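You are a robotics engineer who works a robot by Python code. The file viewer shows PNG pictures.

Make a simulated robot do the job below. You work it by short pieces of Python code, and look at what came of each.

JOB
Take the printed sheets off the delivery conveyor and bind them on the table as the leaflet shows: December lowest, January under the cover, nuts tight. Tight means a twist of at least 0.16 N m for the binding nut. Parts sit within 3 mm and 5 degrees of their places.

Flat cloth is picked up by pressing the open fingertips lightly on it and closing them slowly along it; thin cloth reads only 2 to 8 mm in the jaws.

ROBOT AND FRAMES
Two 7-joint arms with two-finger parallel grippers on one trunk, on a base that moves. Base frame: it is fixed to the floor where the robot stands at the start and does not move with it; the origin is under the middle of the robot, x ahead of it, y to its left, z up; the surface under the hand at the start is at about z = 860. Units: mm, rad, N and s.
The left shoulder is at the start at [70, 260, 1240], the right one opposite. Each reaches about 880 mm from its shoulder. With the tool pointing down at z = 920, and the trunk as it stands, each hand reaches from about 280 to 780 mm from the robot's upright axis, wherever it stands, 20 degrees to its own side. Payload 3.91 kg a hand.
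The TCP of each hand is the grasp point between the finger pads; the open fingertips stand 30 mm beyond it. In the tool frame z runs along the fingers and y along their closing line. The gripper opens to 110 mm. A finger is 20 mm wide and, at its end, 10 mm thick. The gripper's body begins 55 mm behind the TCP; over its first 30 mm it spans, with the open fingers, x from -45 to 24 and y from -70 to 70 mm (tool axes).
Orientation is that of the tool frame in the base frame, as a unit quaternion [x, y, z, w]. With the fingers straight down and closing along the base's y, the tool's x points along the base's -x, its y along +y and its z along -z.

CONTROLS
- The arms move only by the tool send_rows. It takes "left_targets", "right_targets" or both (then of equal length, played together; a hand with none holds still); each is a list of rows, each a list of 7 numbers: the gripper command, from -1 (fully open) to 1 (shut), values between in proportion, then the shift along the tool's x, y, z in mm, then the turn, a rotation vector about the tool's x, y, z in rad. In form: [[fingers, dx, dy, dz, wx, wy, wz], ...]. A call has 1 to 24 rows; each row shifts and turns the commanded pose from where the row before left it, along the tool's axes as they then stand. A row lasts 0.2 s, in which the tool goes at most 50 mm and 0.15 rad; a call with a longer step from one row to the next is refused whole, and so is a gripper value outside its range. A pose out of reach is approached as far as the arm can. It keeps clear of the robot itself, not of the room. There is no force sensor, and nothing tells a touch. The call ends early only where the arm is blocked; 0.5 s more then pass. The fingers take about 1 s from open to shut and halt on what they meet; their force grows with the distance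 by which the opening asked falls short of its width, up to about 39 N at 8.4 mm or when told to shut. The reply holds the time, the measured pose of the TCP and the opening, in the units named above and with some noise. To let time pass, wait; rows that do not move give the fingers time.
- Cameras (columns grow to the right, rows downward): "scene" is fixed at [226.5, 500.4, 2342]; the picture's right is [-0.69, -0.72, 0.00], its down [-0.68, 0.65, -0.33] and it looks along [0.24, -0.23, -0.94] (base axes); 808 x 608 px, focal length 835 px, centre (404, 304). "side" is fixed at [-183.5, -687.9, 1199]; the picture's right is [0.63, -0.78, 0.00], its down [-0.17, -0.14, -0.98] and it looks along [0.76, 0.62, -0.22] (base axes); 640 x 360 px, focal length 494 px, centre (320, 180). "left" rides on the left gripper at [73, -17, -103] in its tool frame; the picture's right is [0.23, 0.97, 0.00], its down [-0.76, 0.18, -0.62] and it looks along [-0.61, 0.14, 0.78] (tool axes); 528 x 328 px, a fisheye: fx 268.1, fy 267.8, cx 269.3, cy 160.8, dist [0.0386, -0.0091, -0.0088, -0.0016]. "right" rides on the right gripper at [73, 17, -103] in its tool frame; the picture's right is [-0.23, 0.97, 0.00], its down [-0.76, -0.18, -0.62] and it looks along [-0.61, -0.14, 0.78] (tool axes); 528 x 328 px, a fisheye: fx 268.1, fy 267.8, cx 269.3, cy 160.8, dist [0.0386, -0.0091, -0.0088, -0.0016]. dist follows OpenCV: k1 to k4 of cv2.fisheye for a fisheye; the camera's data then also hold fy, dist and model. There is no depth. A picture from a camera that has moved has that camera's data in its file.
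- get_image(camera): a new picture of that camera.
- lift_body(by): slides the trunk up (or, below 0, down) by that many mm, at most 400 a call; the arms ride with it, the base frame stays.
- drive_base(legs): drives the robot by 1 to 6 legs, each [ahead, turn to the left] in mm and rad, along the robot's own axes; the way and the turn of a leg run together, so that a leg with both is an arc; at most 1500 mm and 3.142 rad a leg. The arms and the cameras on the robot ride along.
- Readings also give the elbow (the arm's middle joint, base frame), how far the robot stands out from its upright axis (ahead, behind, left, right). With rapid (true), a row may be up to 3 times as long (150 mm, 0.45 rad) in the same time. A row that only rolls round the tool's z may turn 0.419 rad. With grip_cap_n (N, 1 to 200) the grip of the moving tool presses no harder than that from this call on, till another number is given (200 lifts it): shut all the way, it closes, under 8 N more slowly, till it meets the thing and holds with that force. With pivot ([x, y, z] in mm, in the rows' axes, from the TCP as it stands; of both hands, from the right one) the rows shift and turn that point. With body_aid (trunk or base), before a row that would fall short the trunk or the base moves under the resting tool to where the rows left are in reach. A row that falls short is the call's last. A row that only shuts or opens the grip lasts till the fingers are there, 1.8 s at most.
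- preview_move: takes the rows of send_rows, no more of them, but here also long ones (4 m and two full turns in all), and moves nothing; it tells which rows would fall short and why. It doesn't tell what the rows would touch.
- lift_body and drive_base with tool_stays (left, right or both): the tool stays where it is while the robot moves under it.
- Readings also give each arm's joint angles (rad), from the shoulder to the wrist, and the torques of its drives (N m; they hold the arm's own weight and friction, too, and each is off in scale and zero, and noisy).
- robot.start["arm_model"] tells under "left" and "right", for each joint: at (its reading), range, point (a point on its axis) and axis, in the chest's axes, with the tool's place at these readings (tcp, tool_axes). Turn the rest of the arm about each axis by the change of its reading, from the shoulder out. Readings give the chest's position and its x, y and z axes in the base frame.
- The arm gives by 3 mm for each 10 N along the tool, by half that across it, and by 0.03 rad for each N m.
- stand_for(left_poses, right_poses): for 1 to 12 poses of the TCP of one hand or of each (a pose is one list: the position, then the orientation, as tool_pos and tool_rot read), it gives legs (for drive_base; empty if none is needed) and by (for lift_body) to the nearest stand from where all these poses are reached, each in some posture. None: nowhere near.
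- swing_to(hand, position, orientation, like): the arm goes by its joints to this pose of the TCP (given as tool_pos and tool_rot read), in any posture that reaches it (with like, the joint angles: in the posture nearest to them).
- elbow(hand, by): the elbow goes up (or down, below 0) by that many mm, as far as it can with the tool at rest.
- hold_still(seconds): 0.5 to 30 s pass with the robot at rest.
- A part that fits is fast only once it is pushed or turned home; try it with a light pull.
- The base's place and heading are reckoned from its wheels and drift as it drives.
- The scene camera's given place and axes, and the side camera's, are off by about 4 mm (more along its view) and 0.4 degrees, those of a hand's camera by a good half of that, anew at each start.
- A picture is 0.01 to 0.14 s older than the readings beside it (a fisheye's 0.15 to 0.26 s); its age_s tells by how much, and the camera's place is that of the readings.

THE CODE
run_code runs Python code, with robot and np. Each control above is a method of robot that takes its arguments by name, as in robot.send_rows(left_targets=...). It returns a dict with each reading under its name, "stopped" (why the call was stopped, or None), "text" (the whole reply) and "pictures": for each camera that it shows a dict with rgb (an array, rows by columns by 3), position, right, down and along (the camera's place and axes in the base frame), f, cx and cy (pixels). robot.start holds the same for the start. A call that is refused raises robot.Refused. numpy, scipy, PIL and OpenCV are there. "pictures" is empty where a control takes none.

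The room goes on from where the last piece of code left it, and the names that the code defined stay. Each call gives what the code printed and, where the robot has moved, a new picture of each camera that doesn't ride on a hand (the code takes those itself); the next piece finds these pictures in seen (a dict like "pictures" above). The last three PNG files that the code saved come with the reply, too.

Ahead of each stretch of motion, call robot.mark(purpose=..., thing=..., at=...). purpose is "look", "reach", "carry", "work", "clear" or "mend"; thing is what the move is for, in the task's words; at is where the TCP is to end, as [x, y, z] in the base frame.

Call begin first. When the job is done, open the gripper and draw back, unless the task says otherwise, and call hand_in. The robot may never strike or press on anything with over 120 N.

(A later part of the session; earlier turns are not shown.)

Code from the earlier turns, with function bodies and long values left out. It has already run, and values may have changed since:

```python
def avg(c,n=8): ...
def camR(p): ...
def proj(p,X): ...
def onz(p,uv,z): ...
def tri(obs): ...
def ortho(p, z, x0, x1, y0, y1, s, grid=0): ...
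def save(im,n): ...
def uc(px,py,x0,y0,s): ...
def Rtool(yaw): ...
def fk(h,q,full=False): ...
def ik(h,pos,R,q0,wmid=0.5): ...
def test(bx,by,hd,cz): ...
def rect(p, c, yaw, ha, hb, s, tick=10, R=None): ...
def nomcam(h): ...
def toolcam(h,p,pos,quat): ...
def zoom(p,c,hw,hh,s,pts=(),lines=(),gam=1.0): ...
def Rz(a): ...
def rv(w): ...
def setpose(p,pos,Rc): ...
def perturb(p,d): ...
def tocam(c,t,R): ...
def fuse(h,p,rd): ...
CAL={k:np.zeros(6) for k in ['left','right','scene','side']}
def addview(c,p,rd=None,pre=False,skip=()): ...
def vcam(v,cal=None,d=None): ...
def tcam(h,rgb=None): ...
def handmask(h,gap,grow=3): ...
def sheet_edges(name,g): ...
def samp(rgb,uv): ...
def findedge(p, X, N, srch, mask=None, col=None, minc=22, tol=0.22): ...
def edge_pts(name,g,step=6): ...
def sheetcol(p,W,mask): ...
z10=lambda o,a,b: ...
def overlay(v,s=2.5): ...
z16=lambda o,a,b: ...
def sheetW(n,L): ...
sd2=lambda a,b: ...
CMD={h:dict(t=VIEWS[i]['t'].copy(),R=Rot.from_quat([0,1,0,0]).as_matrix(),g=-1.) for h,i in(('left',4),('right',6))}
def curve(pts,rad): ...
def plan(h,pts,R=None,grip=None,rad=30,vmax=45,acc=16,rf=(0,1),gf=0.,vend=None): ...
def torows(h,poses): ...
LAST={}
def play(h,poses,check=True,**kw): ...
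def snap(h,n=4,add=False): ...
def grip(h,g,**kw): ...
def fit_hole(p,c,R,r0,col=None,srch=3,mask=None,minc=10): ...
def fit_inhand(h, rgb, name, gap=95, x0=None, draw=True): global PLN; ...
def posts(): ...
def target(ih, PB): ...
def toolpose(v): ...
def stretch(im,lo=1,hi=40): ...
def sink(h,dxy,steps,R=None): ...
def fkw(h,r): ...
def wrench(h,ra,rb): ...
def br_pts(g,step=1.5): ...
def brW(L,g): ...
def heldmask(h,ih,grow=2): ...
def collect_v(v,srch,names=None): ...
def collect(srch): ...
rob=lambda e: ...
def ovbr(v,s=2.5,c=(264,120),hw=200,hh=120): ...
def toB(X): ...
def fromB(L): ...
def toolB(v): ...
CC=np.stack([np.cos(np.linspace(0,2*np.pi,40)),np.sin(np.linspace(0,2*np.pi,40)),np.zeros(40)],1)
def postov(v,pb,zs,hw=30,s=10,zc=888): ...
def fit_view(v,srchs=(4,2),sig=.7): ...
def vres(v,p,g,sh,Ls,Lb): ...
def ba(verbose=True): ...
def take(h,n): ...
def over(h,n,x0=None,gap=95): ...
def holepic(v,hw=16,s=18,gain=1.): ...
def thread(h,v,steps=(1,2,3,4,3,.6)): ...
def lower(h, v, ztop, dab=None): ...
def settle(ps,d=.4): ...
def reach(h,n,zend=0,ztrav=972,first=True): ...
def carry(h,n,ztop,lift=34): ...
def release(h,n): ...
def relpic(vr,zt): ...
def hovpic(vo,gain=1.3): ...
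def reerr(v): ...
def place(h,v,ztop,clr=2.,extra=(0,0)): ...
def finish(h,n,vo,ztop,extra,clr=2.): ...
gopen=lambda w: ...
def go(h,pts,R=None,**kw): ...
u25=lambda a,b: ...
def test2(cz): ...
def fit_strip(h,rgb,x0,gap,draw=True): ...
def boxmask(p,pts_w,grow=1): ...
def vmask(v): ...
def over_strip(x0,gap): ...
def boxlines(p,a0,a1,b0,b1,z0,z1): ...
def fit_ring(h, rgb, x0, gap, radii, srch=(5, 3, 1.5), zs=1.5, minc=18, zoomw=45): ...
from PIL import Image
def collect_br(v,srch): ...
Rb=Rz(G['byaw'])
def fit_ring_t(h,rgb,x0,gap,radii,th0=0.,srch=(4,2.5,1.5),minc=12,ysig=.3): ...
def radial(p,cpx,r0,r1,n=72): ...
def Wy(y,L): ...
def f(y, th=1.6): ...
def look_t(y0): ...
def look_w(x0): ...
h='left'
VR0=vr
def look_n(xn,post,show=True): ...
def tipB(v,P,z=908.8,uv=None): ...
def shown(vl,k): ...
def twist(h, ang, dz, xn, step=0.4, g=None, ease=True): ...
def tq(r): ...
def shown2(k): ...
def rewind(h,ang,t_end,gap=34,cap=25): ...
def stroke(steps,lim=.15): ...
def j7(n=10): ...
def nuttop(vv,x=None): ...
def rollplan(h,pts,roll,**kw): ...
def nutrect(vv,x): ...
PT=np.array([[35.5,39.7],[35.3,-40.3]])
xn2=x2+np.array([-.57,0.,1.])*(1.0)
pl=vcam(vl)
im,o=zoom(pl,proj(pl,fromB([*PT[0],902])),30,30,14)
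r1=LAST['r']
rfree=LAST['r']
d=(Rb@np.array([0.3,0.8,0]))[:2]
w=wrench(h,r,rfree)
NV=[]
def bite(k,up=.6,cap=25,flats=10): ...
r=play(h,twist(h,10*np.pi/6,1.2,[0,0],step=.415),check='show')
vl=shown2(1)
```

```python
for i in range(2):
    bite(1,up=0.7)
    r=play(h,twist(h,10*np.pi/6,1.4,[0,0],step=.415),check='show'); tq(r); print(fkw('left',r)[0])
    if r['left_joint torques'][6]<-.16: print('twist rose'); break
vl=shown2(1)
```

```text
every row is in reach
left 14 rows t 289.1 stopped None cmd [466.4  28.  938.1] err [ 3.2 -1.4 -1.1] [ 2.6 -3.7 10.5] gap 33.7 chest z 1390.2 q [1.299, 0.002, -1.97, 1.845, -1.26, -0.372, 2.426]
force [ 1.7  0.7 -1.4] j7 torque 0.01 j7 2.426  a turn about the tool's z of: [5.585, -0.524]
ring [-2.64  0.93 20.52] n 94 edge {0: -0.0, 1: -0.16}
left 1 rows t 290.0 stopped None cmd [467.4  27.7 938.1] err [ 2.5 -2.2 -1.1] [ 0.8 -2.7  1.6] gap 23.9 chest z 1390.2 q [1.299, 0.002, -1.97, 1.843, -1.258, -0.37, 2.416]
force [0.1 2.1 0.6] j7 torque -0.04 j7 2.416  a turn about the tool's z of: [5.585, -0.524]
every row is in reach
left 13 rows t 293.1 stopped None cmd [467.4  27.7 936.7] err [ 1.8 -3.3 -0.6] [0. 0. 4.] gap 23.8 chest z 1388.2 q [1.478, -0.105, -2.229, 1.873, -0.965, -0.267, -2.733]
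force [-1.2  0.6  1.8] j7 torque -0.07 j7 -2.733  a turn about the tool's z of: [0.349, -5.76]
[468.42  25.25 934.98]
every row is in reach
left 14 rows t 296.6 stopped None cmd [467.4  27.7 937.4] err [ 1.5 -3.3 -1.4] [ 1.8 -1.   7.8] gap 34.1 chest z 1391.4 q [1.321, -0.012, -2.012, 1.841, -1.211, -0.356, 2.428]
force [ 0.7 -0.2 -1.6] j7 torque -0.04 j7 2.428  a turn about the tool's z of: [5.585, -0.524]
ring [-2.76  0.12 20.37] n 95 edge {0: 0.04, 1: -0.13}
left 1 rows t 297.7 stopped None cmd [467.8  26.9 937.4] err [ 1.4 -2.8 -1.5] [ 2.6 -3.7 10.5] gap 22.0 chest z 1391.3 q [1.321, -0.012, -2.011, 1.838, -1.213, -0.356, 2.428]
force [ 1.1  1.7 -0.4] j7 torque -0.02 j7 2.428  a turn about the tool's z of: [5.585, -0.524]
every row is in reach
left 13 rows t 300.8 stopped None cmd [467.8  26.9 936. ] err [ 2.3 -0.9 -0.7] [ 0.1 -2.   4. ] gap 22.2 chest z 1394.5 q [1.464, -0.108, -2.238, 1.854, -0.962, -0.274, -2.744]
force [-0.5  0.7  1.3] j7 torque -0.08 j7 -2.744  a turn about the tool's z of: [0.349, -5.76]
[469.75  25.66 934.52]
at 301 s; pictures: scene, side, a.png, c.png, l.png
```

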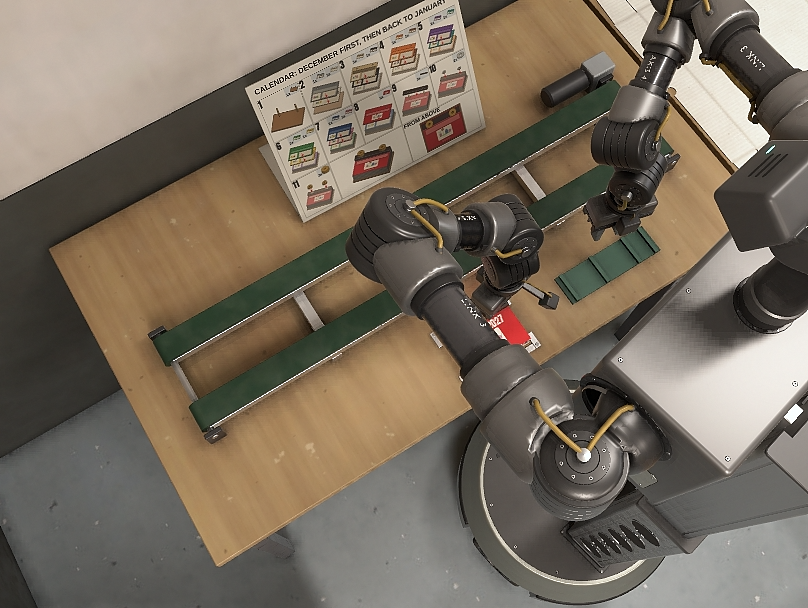

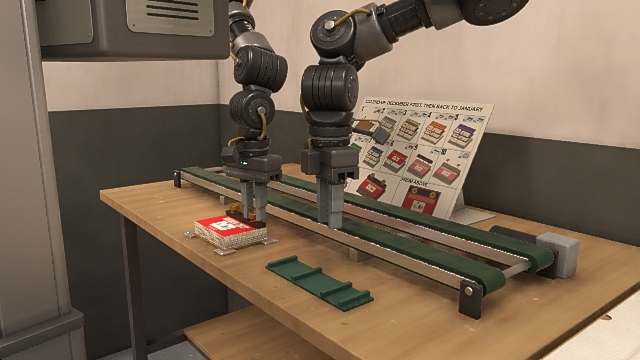

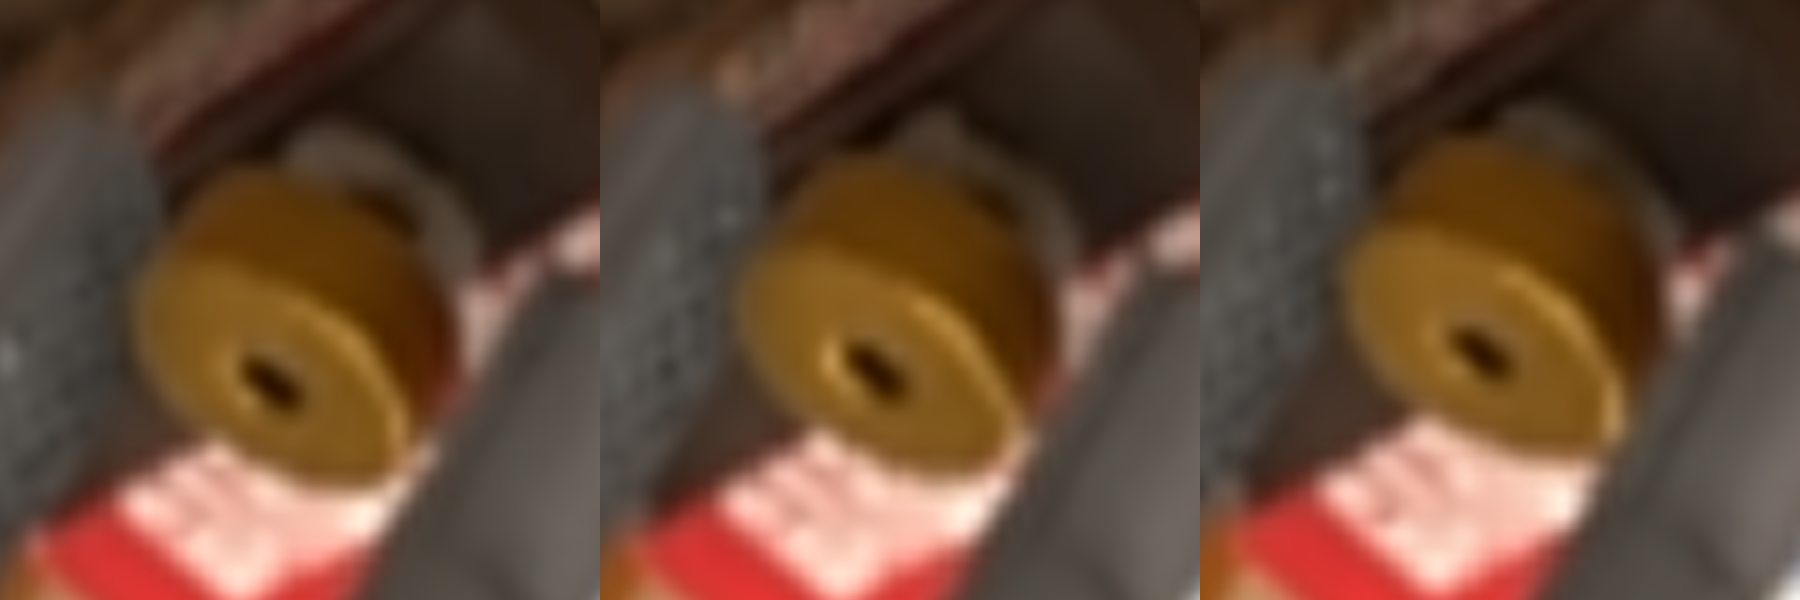

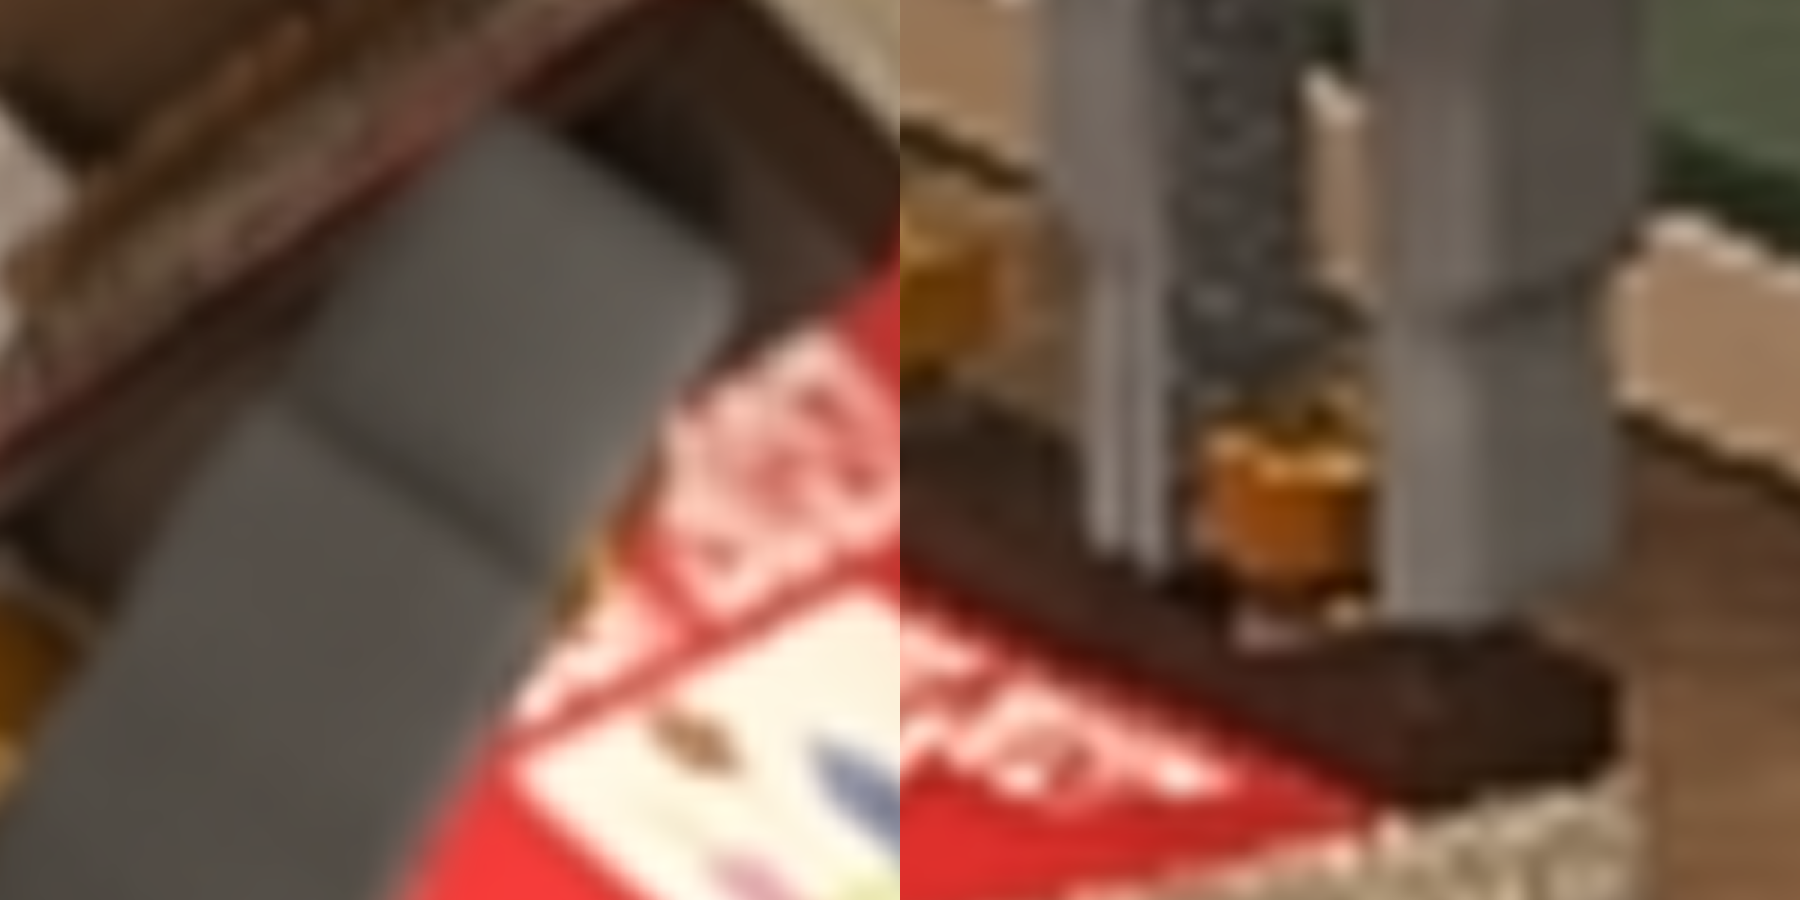

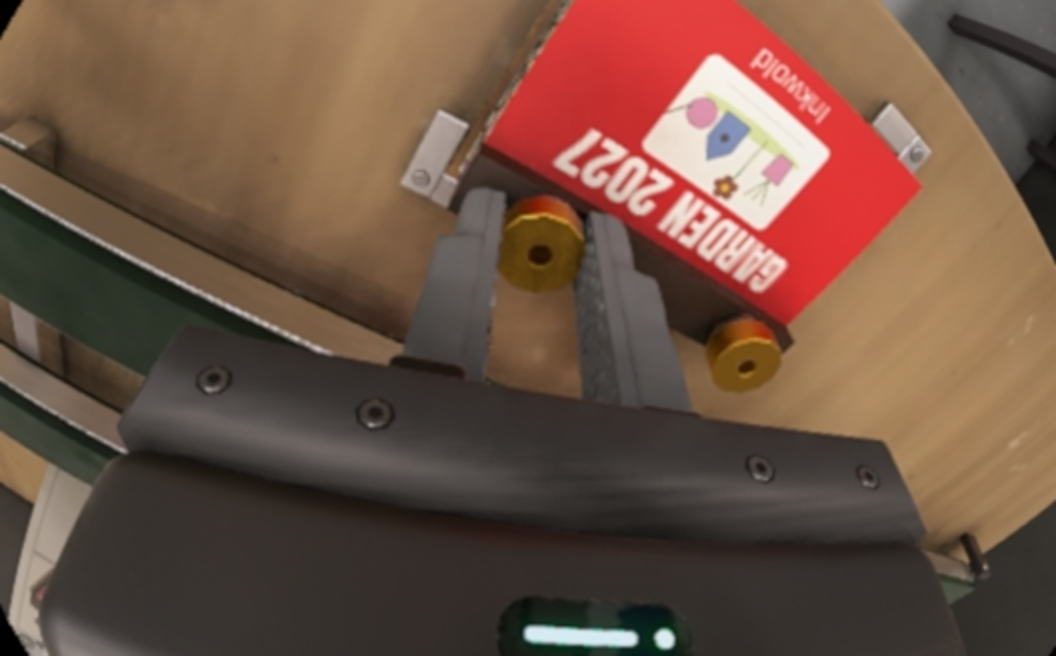

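```python
bite(1,up=0.7,cap=200,flats=9)
r=play(h,twist(h,2.45,1.1,[0,0],step=.415),check='show'); tq(r); tot=2.45; VS=[snap('left',6)]
while r['left_joint torques'][6]>-.2 and tot<4.5:
    r=play(h,twist(h,.3,.06,[0,0],step=.3),check=False); tq(r); tot+=.3; VS.append(snap('left',6))
print(tot)
save(np.hstack([nuttop(q) for q in VS[-3:]]),'b.png')
```

```text
every row is in reach
left 13 rows t 304.2 stopped None cmd [467.8  26.9 936.7] err [ 2.7 -0.8 -1. ] [-1.5  1.4  6.9] gap 34.3 chest z 1394.0 q [1.309, -0.005, -2.002, 1.829, -1.218, -0.36, 1.887]
force [-0.1  0.2 -1.9] j7 torque -0.03 j7 1.887  a turn about the tool's z of: [5.061, -1.047]
ring [-1.84 -0.16 19.68] n 96 edge {0: 0.12, 1: -0.33}
left 1 rows t 305.0 stopped None cmd [467.5  26.6 936.7] err [ 2.4 -0.6 -1. ] [-2.9  2.8  6.9] gap 22.3 chest z 1394.0 q [1.309, -0.005, -2.002, 1.831, -1.216, -0.361, 1.887]
force [ 0.2  0.8 -1.1] j7 torque 0.03 j7 1.887  a turn about the tool's z of: [5.061, -1.047]
every row is in reach
left 6 rows t 306.7 stopped None cmd [467.5  26.6 935.6] err [ 2.5 -0.7 -0.3] [1.6 3.7 2.6] gap 22.3 chest z 1393.2 q [1.456, -0.094, -2.211, 1.855, -0.988, -0.274, -0.489]
force [-1.4  1.2  6.4] j7 torque -0.14 j7 -0.489  a turn about the tool's z of: [2.618, -3.491]
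left 1 rows t 307.3 stopped None cmd [467.5  26.6 935.5] err [ 2.5 -0.8 -0.3] [3.8 2.3 0.8] gap 22.3 chest z 1396.0 q [1.435, -0.089, -2.196, 1.841, -1.007, -0.281, -0.806]
force [-2.6  1.6  4.1] j7 torque -0.06 j7 -0.806  a turn about the tool's z of: [2.269, -3.84]
left 1 rows t 307.9 stopped None cmd [467.5  26.6 935.5] err [ 2.5 -0.9 -0.3] [ 2.6  3.  -2.6] gap 22.3 chest z 1395.9 q [1.457, -0.105, -2.229, 1.847, -0.972, -0.271, -1.096]
force [-1.1  2.6  3.7] j7 torque -0.06 j7 -1.096  a turn about the tool's z of: [1.92, -4.189]
left 1 rows t 308.6 stopped None cmd [467.5  26.6 935.4] err [ 2.4 -1.  -0.3] [ 3.   2.6 -4.1] gap 22.3 chest z 1395.9 q [1.449, -0.099, -2.217, 1.845, -0.986, -0.276, -1.401]
force [-1.8  1.2  5.2] j7 torque -0.12 j7 -1.401  a turn about the tool's z of: [1.745, -4.538]
left 1 rows t 309.3 stopped None cmd [467.5  26.6 935.4] err [ 2.4 -1.  -0.3] [3.4 2.1 0.9] gap 22.3 chest z 1397.8 q [1.443, -0.099, -2.217, 1.84, -0.986, -0.279, -1.7]
force [-2.7  2.9  5.8] j7 torque -0.04 j7 -1.7  a turn about the tool's z of: [1.396, -4.712]
left 1 rows t 309.9 stopped None cmd [467.5  26.6 935.3] err [ 2.3 -1.  -0.2] [ 2.6 -1.   0. ] gap 22.3 chest z 1392.4 q [1.445, -0.094, -2.199, 1.854, -1.007, -0.283, -1.993]
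force [-2.  2.  7.] j7 torque -0.08 j7 -1.993  a turn about the tool's z of: [1.047, -5.061]
left 1 rows t 310.4 stopped None cmd [467.5  26.6 935.2] err [ 2.3 -1.  -0.2] [ 4.4 -0.9  3.7] gap 22.3 chest z 1392.5 q [1.466, -0.108, -2.232, 1.857, -0.969, -0.272, -2.278]
force [0.2 1.8 5.5] j7 torque -0.1 j7 -2.278  a turn about the tool's z of: [0.873, -5.411]
left 1 rows t 311.1 stopped None cmd [467.5  26.6 935.2] err [ 2.3 -1.1 -0.3] [ 4.2 -1.6  4.1] gap 22.3 chest z 1392.1 q [1.489, -0.127, -2.265, 1.859, -0.93, -0.26, -2.567]
force [-2.1  1.6  5.9] j7 torque -0.06 j7 -2.567  a turn about the tool's z of: [0.524, -5.76]
4.549999999999999
ring [-1.56  0.46 20.42] n 62 edge {0: -0.02, 1: -0.16}
ring [-1.62  0.46 20.5 ] n 65 edge {0: -0.2, 1: -0.09}
ring [-1.63  0.36 20.52] n 66 edge {0: -0.27, 1: -0.11}
at 311 s; pictures: scene, side, a.png, b.png
```

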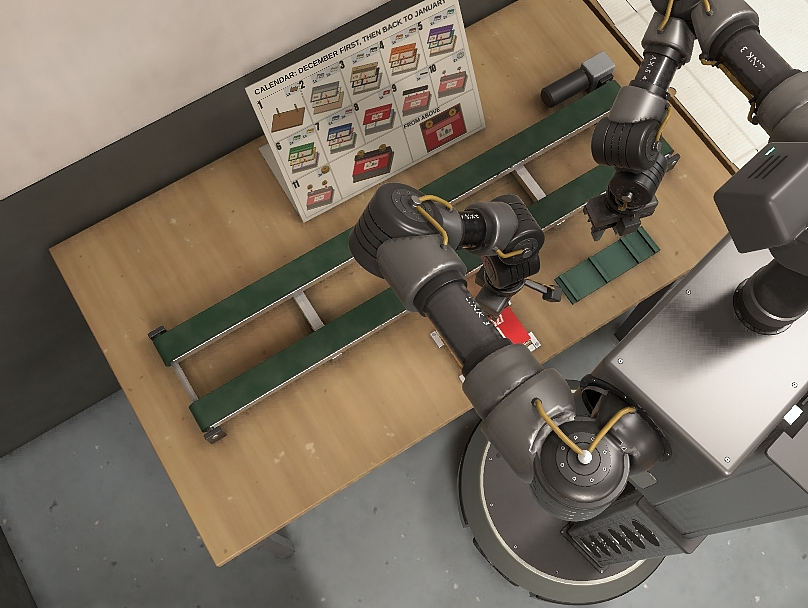

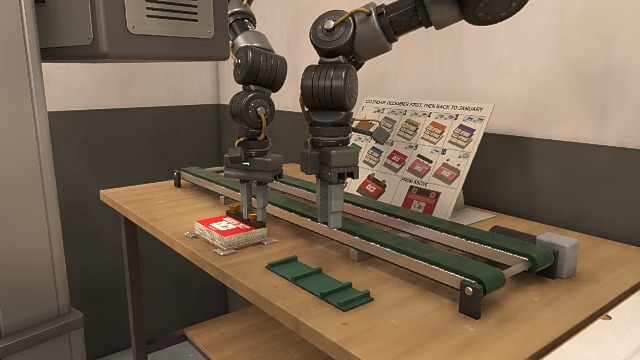

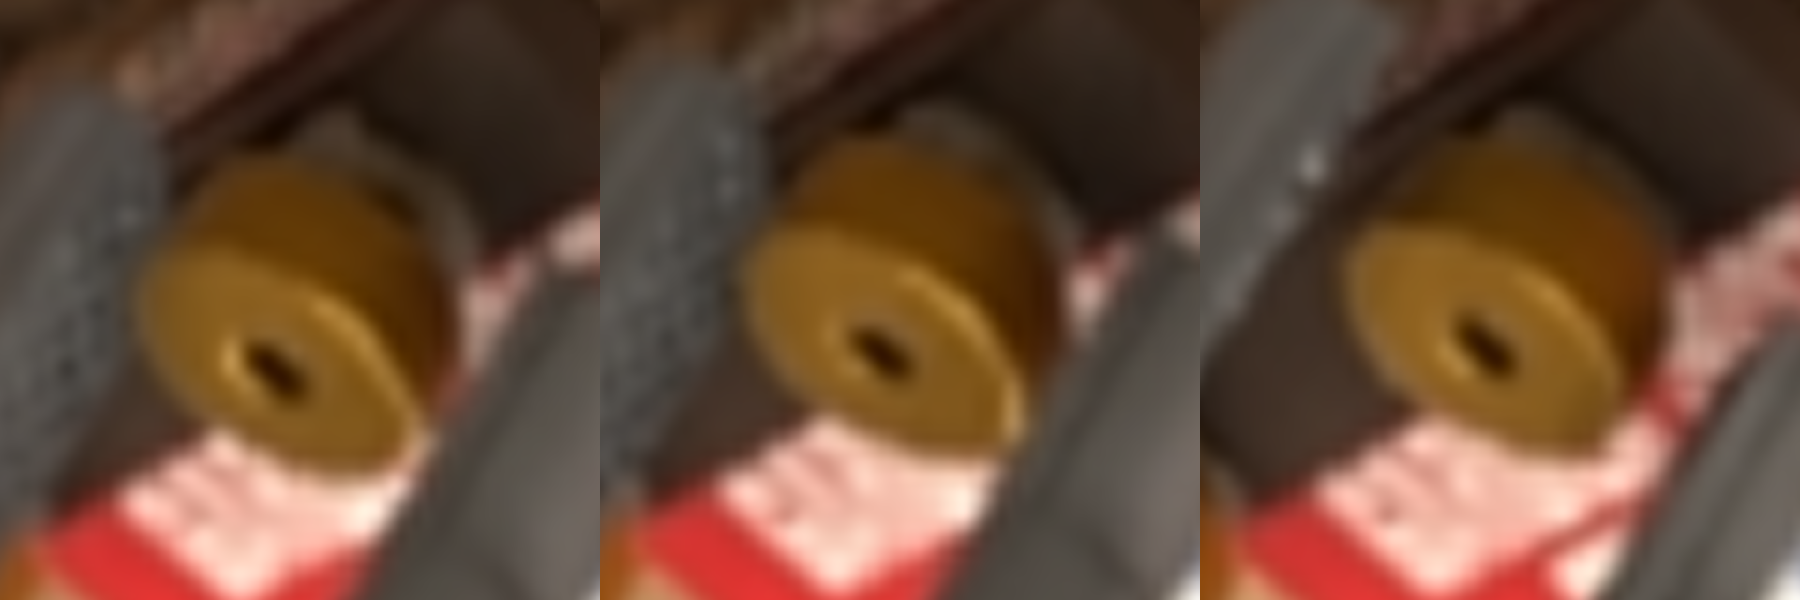

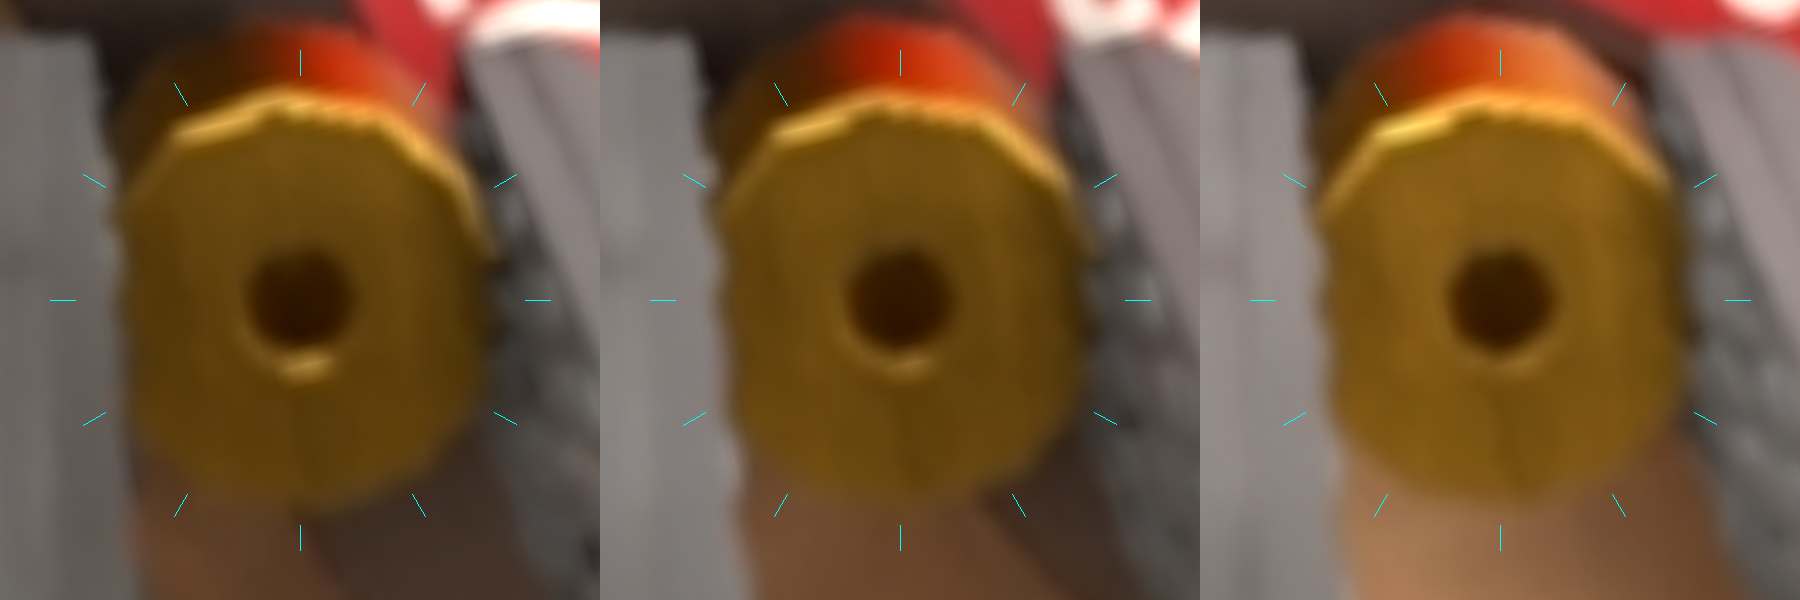

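```python
bite(1,up=0.5,cap=200,flats=9)
tot=0; VS=[snap('left',6)]; r=LAST['r']
while r['left_joint torques'][6]>-.2 and tot<4.5:
    r=play(h,twist(h,.41,.5 if tot==0 else .08,[0,0],step=.415),check=False); tq(r); tot+=.41; VS.append(snap('left',6))
    if r['left_finger_gap']>23.0: print('gap widened'); break
print(tot)
save(np.hstack([nuttop(q) for q in VS[-3:]]),'b.png')
```

```text
every row is in reach
left 13 rows t 314.4 stopped None cmd [467.5  26.6 935.7] err [ 4.1 -0.9 -0.9] [-1.3 -1.6  9. ] gap 34.2 chest z 1395.1 q [1.295, -0.003, -1.99, 1.824, -1.232, -0.375, 2.047]
force [ 1.   0.7 -1.2] j7 torque -0.03 j7 2.047  a turn about the tool's z of: [5.236, -1.047]
ring [-1.98 -0.17 19.46] n 95 edge {0: 0.24, 1: -0.25}
left 1 rows t 315.1 stopped None cmd [467.3  26.1 935.7] err [ 4.  -0.5 -1. ] [-2.8 -0.3  1.8] gap 22.2 chest z 1395.1 q [1.293, -0.003, -1.99, 1.822, -1.23, -0.374, 2.039]
force [ 1.6  0.8 -1.2] j7 torque 0.13 j7 2.039  a turn about the tool's z of: [5.236, -1.047]
left 1 rows t 316.0 stopped None cmd [467.3  26.1 935.2] err [ 3.9 -0.5 -0.6] [-2.8  0.3 -0.5] gap 22.2 chest z 1394.0 q [1.333, -0.021, -2.042, 1.831, -1.175, -0.349, 1.646]
force [-1.5  2.8  3.8] j7 torque -0.05 j7 1.646  a turn about the tool's z of: [4.712, -1.396]
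left 1 rows t 316.7 stopped None cmd [467.3  26.1 935.1] err [ 3.8 -0.5 -0.6] [-2.7  0.8  2.2] gap 22.2 chest z 1394.0 q [1.358, -0.033, -2.077, 1.836, -1.136, -0.335, 1.248]
force [-0.4  1.6  3.2] j7 torque -0.09 j7 1.248  a turn about the tool's z of: [4.363, -1.745]
left 1 rows t 317.4 stopped None cmd [467.3  26.1 935. ] err [ 2.8 -1.2 -1.5] [-1.9 -0.5  4.1] gap 22.2 chest z 1393.5 q [1.398, -0.058, -2.136, 1.845, -1.072, -0.311, 0.86]
force [-0.4  1.6  3.1] j7 torque -0.04 j7 0.86  a turn about the tool's z of: [4.014, -2.269]
left 1 rows t 318.0 stopped None cmd [467.3  26.1 934.9] err [ 2.8 -1.1 -1.4] [-2.1  1.8  3. ] gap 22.2 chest z 1393.5 q [1.424, -0.075, -2.175, 1.848, -1.028, -0.293, 0.461]
force [-2.5  3.1  5.5] j7 torque -0.09 j7 0.461  a turn about the tool's z of: [3.491, -2.618]
left 1 rows t 318.7 stopped None cmd [467.3  26.1 934.9] err [ 2.8 -1.  -1.5] [-1.7  2.2  2. ] gap 22.2 chest z 1393.5 q [1.45, -0.094, -2.215, 1.852, -0.983, -0.279, 0.065]
force [-1.4  1.6  5.8] j7 torque 0.01 j7 0.065  a turn about the tool's z of: [3.142, -2.967]
left 1 rows t 319.3 stopped None cmd [467.3  26.1 934.8] err [ 2.9 -0.9 -1.5] [-1.2  2.5  0.3] gap 22.2 chest z 1394.1 q [1.44, -0.089, -2.203, 1.848, -0.998, -0.283, -0.351]
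force [-0.7  1.6  5.1] j7 torque -0.02 j7 -0.351  a turn about the tool's z of: [2.793, -3.491]
left 1 rows t 319.9 stopped None cmd [467.3  26.1 934.7] err [ 3.  -0.9 -1.4] [3.1 5.1 0.6] gap 22.2 chest z 1394.1 q [1.433, -0.087, -2.197, 1.84, -1.005, -0.283, -0.766]
force [-1.8  2.4  2.8] j7 torque 0.0 j7 -0.766  a turn about the tool's z of: [2.269, -3.84]
left 1 rows t 320.5 stopped None cmd [467.3  26.1 934.6] err [ 3.1 -0.9 -1.4] [ 2.7  2.9 -1.6] gap 22.2 chest z 1393.6 q [1.436, -0.091, -2.201, 1.841, -1.004, -0.281, -1.175]
force [-2.8  2.3  5.5] j7 torque -0.04 j7 -1.175  a turn about the tool's z of: [1.92, -4.189]
left 1 rows t 321.2 stopped None cmd [467.3  26.1 934.5] err [ 3.2 -1.  -1.4] [3.3 2.3 1.1] gap 22.2 chest z 1396.8 q [1.443, -0.098, -2.217, 1.841, -0.986, -0.279, -1.58]
force [-0.1  1.2  5.5] j7 torque -0.12 j7 -1.58  a turn about the tool's z of: [1.571, -4.712]
left 1 rows t 321.8 stopped None cmd [467.3  26.1 934.5] err [ 3.3 -1.  -1.4] [6.3 0.6 1. ] gap 22.2 chest z 1395.0 q [1.438, -0.093, -2.206, 1.841, -0.998, -0.284, -1.991]
force [-0.5  1.1  4.6] j7 torque -0.06 j7 -1.991  a turn about the tool's z of: [1.047, -5.061]
left 1 rows t 322.5 stopped None cmd [467.3  26.1 934.4] err [ 3.9 -1.3 -2.1] [ 2.   0.4 -3.9] gap 22.2 chest z 1393.3 q [1.438, -0.093, -2.203, 1.845, -1.004, -0.286, -2.402]
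force [-1.6  1.   5.2] j7 torque -0.11 j7 -2.402  a turn about the tool's z of: [0.698, -5.411]
4.510000000000001
ring [-1.41  0.47 20.39] n 64 edge {0: 0.06, 1: -0.15}
ring [-1.32  0.47 20.38] n 59 edge {0: 0.11, 1: -0.13}
ring [-1.41  0.44 20.47] n 63 edge {0: -0.05, 1: -0.08}
at 323 s; pictures: scene, side, a.png, b.png
```

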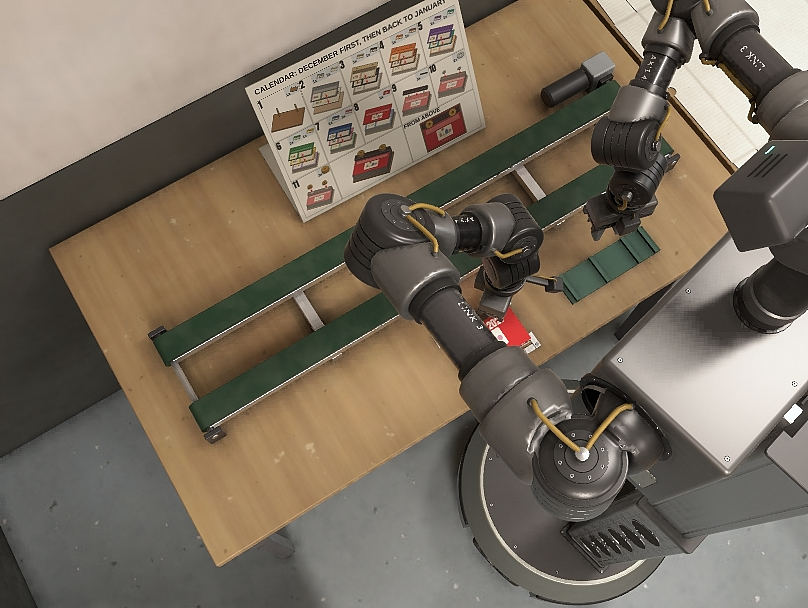

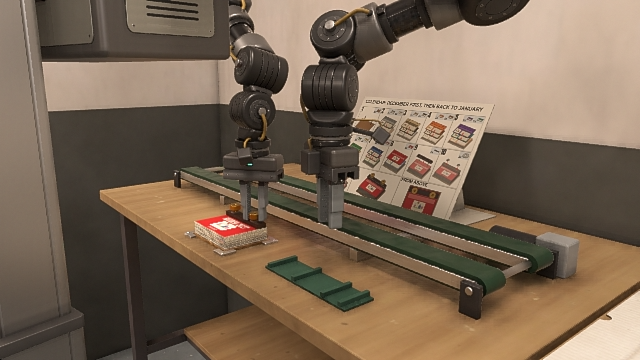

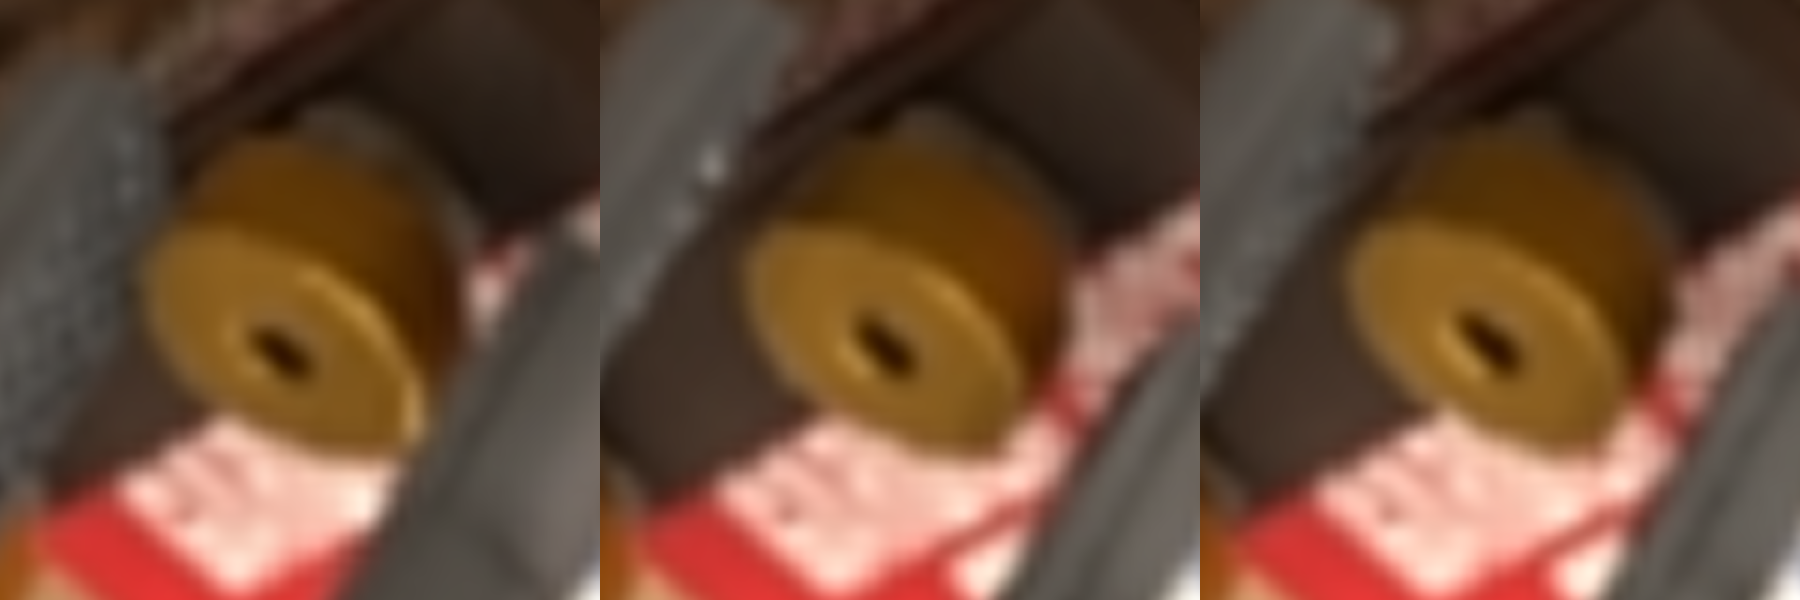

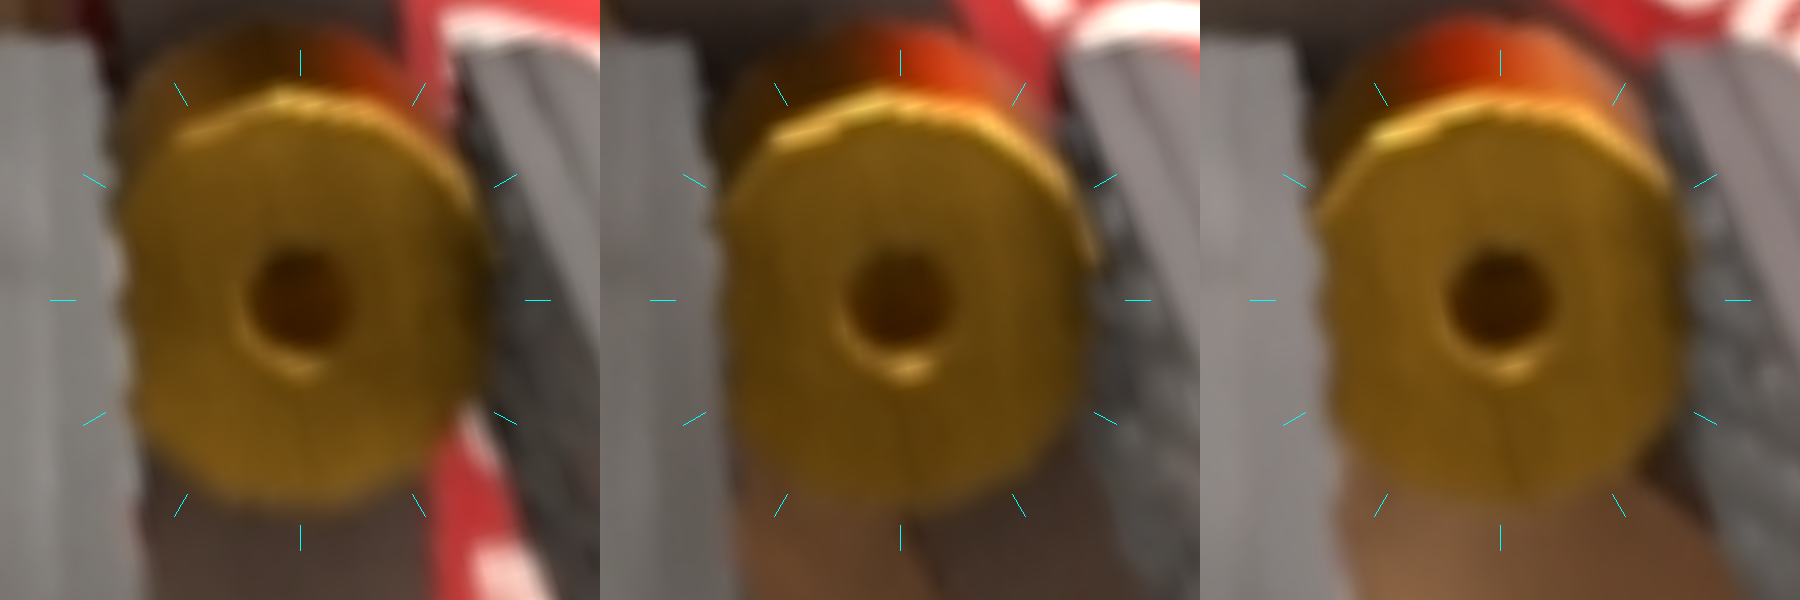

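```python
sd=perturb(avg('side',20),CAL['side'])
L=[]
for P in ([35.5,40],[35.5,-40]):
    L+= [proj(sd,fromB(CC*12.2+[*P,912.8])),proj(sd,fromB(CC*9+[*P,899.8]))]
c_=proj(sd,fromB([35,0,903]))
save(np.vstack([zoom(sd,c_,28,14,30)[0],zoom(sd,c_,28,14,30,lines=L)[0]]),'a.png')
vl=snap('left',8)
Image.fromarray(np.clip(vl['rgb'],0,255).astype(np.uint8)).resize((1584,984),Image.BICUBIC).save('l.png')
vr=snap('right',12)
save(zoom(vcam(vr),proj(vcam(VR0),fromB([30,-10,903])),42,36,14)[0],'b.png')
```

```text
at 323 s; pictures: a.png, l.png, b.png
```

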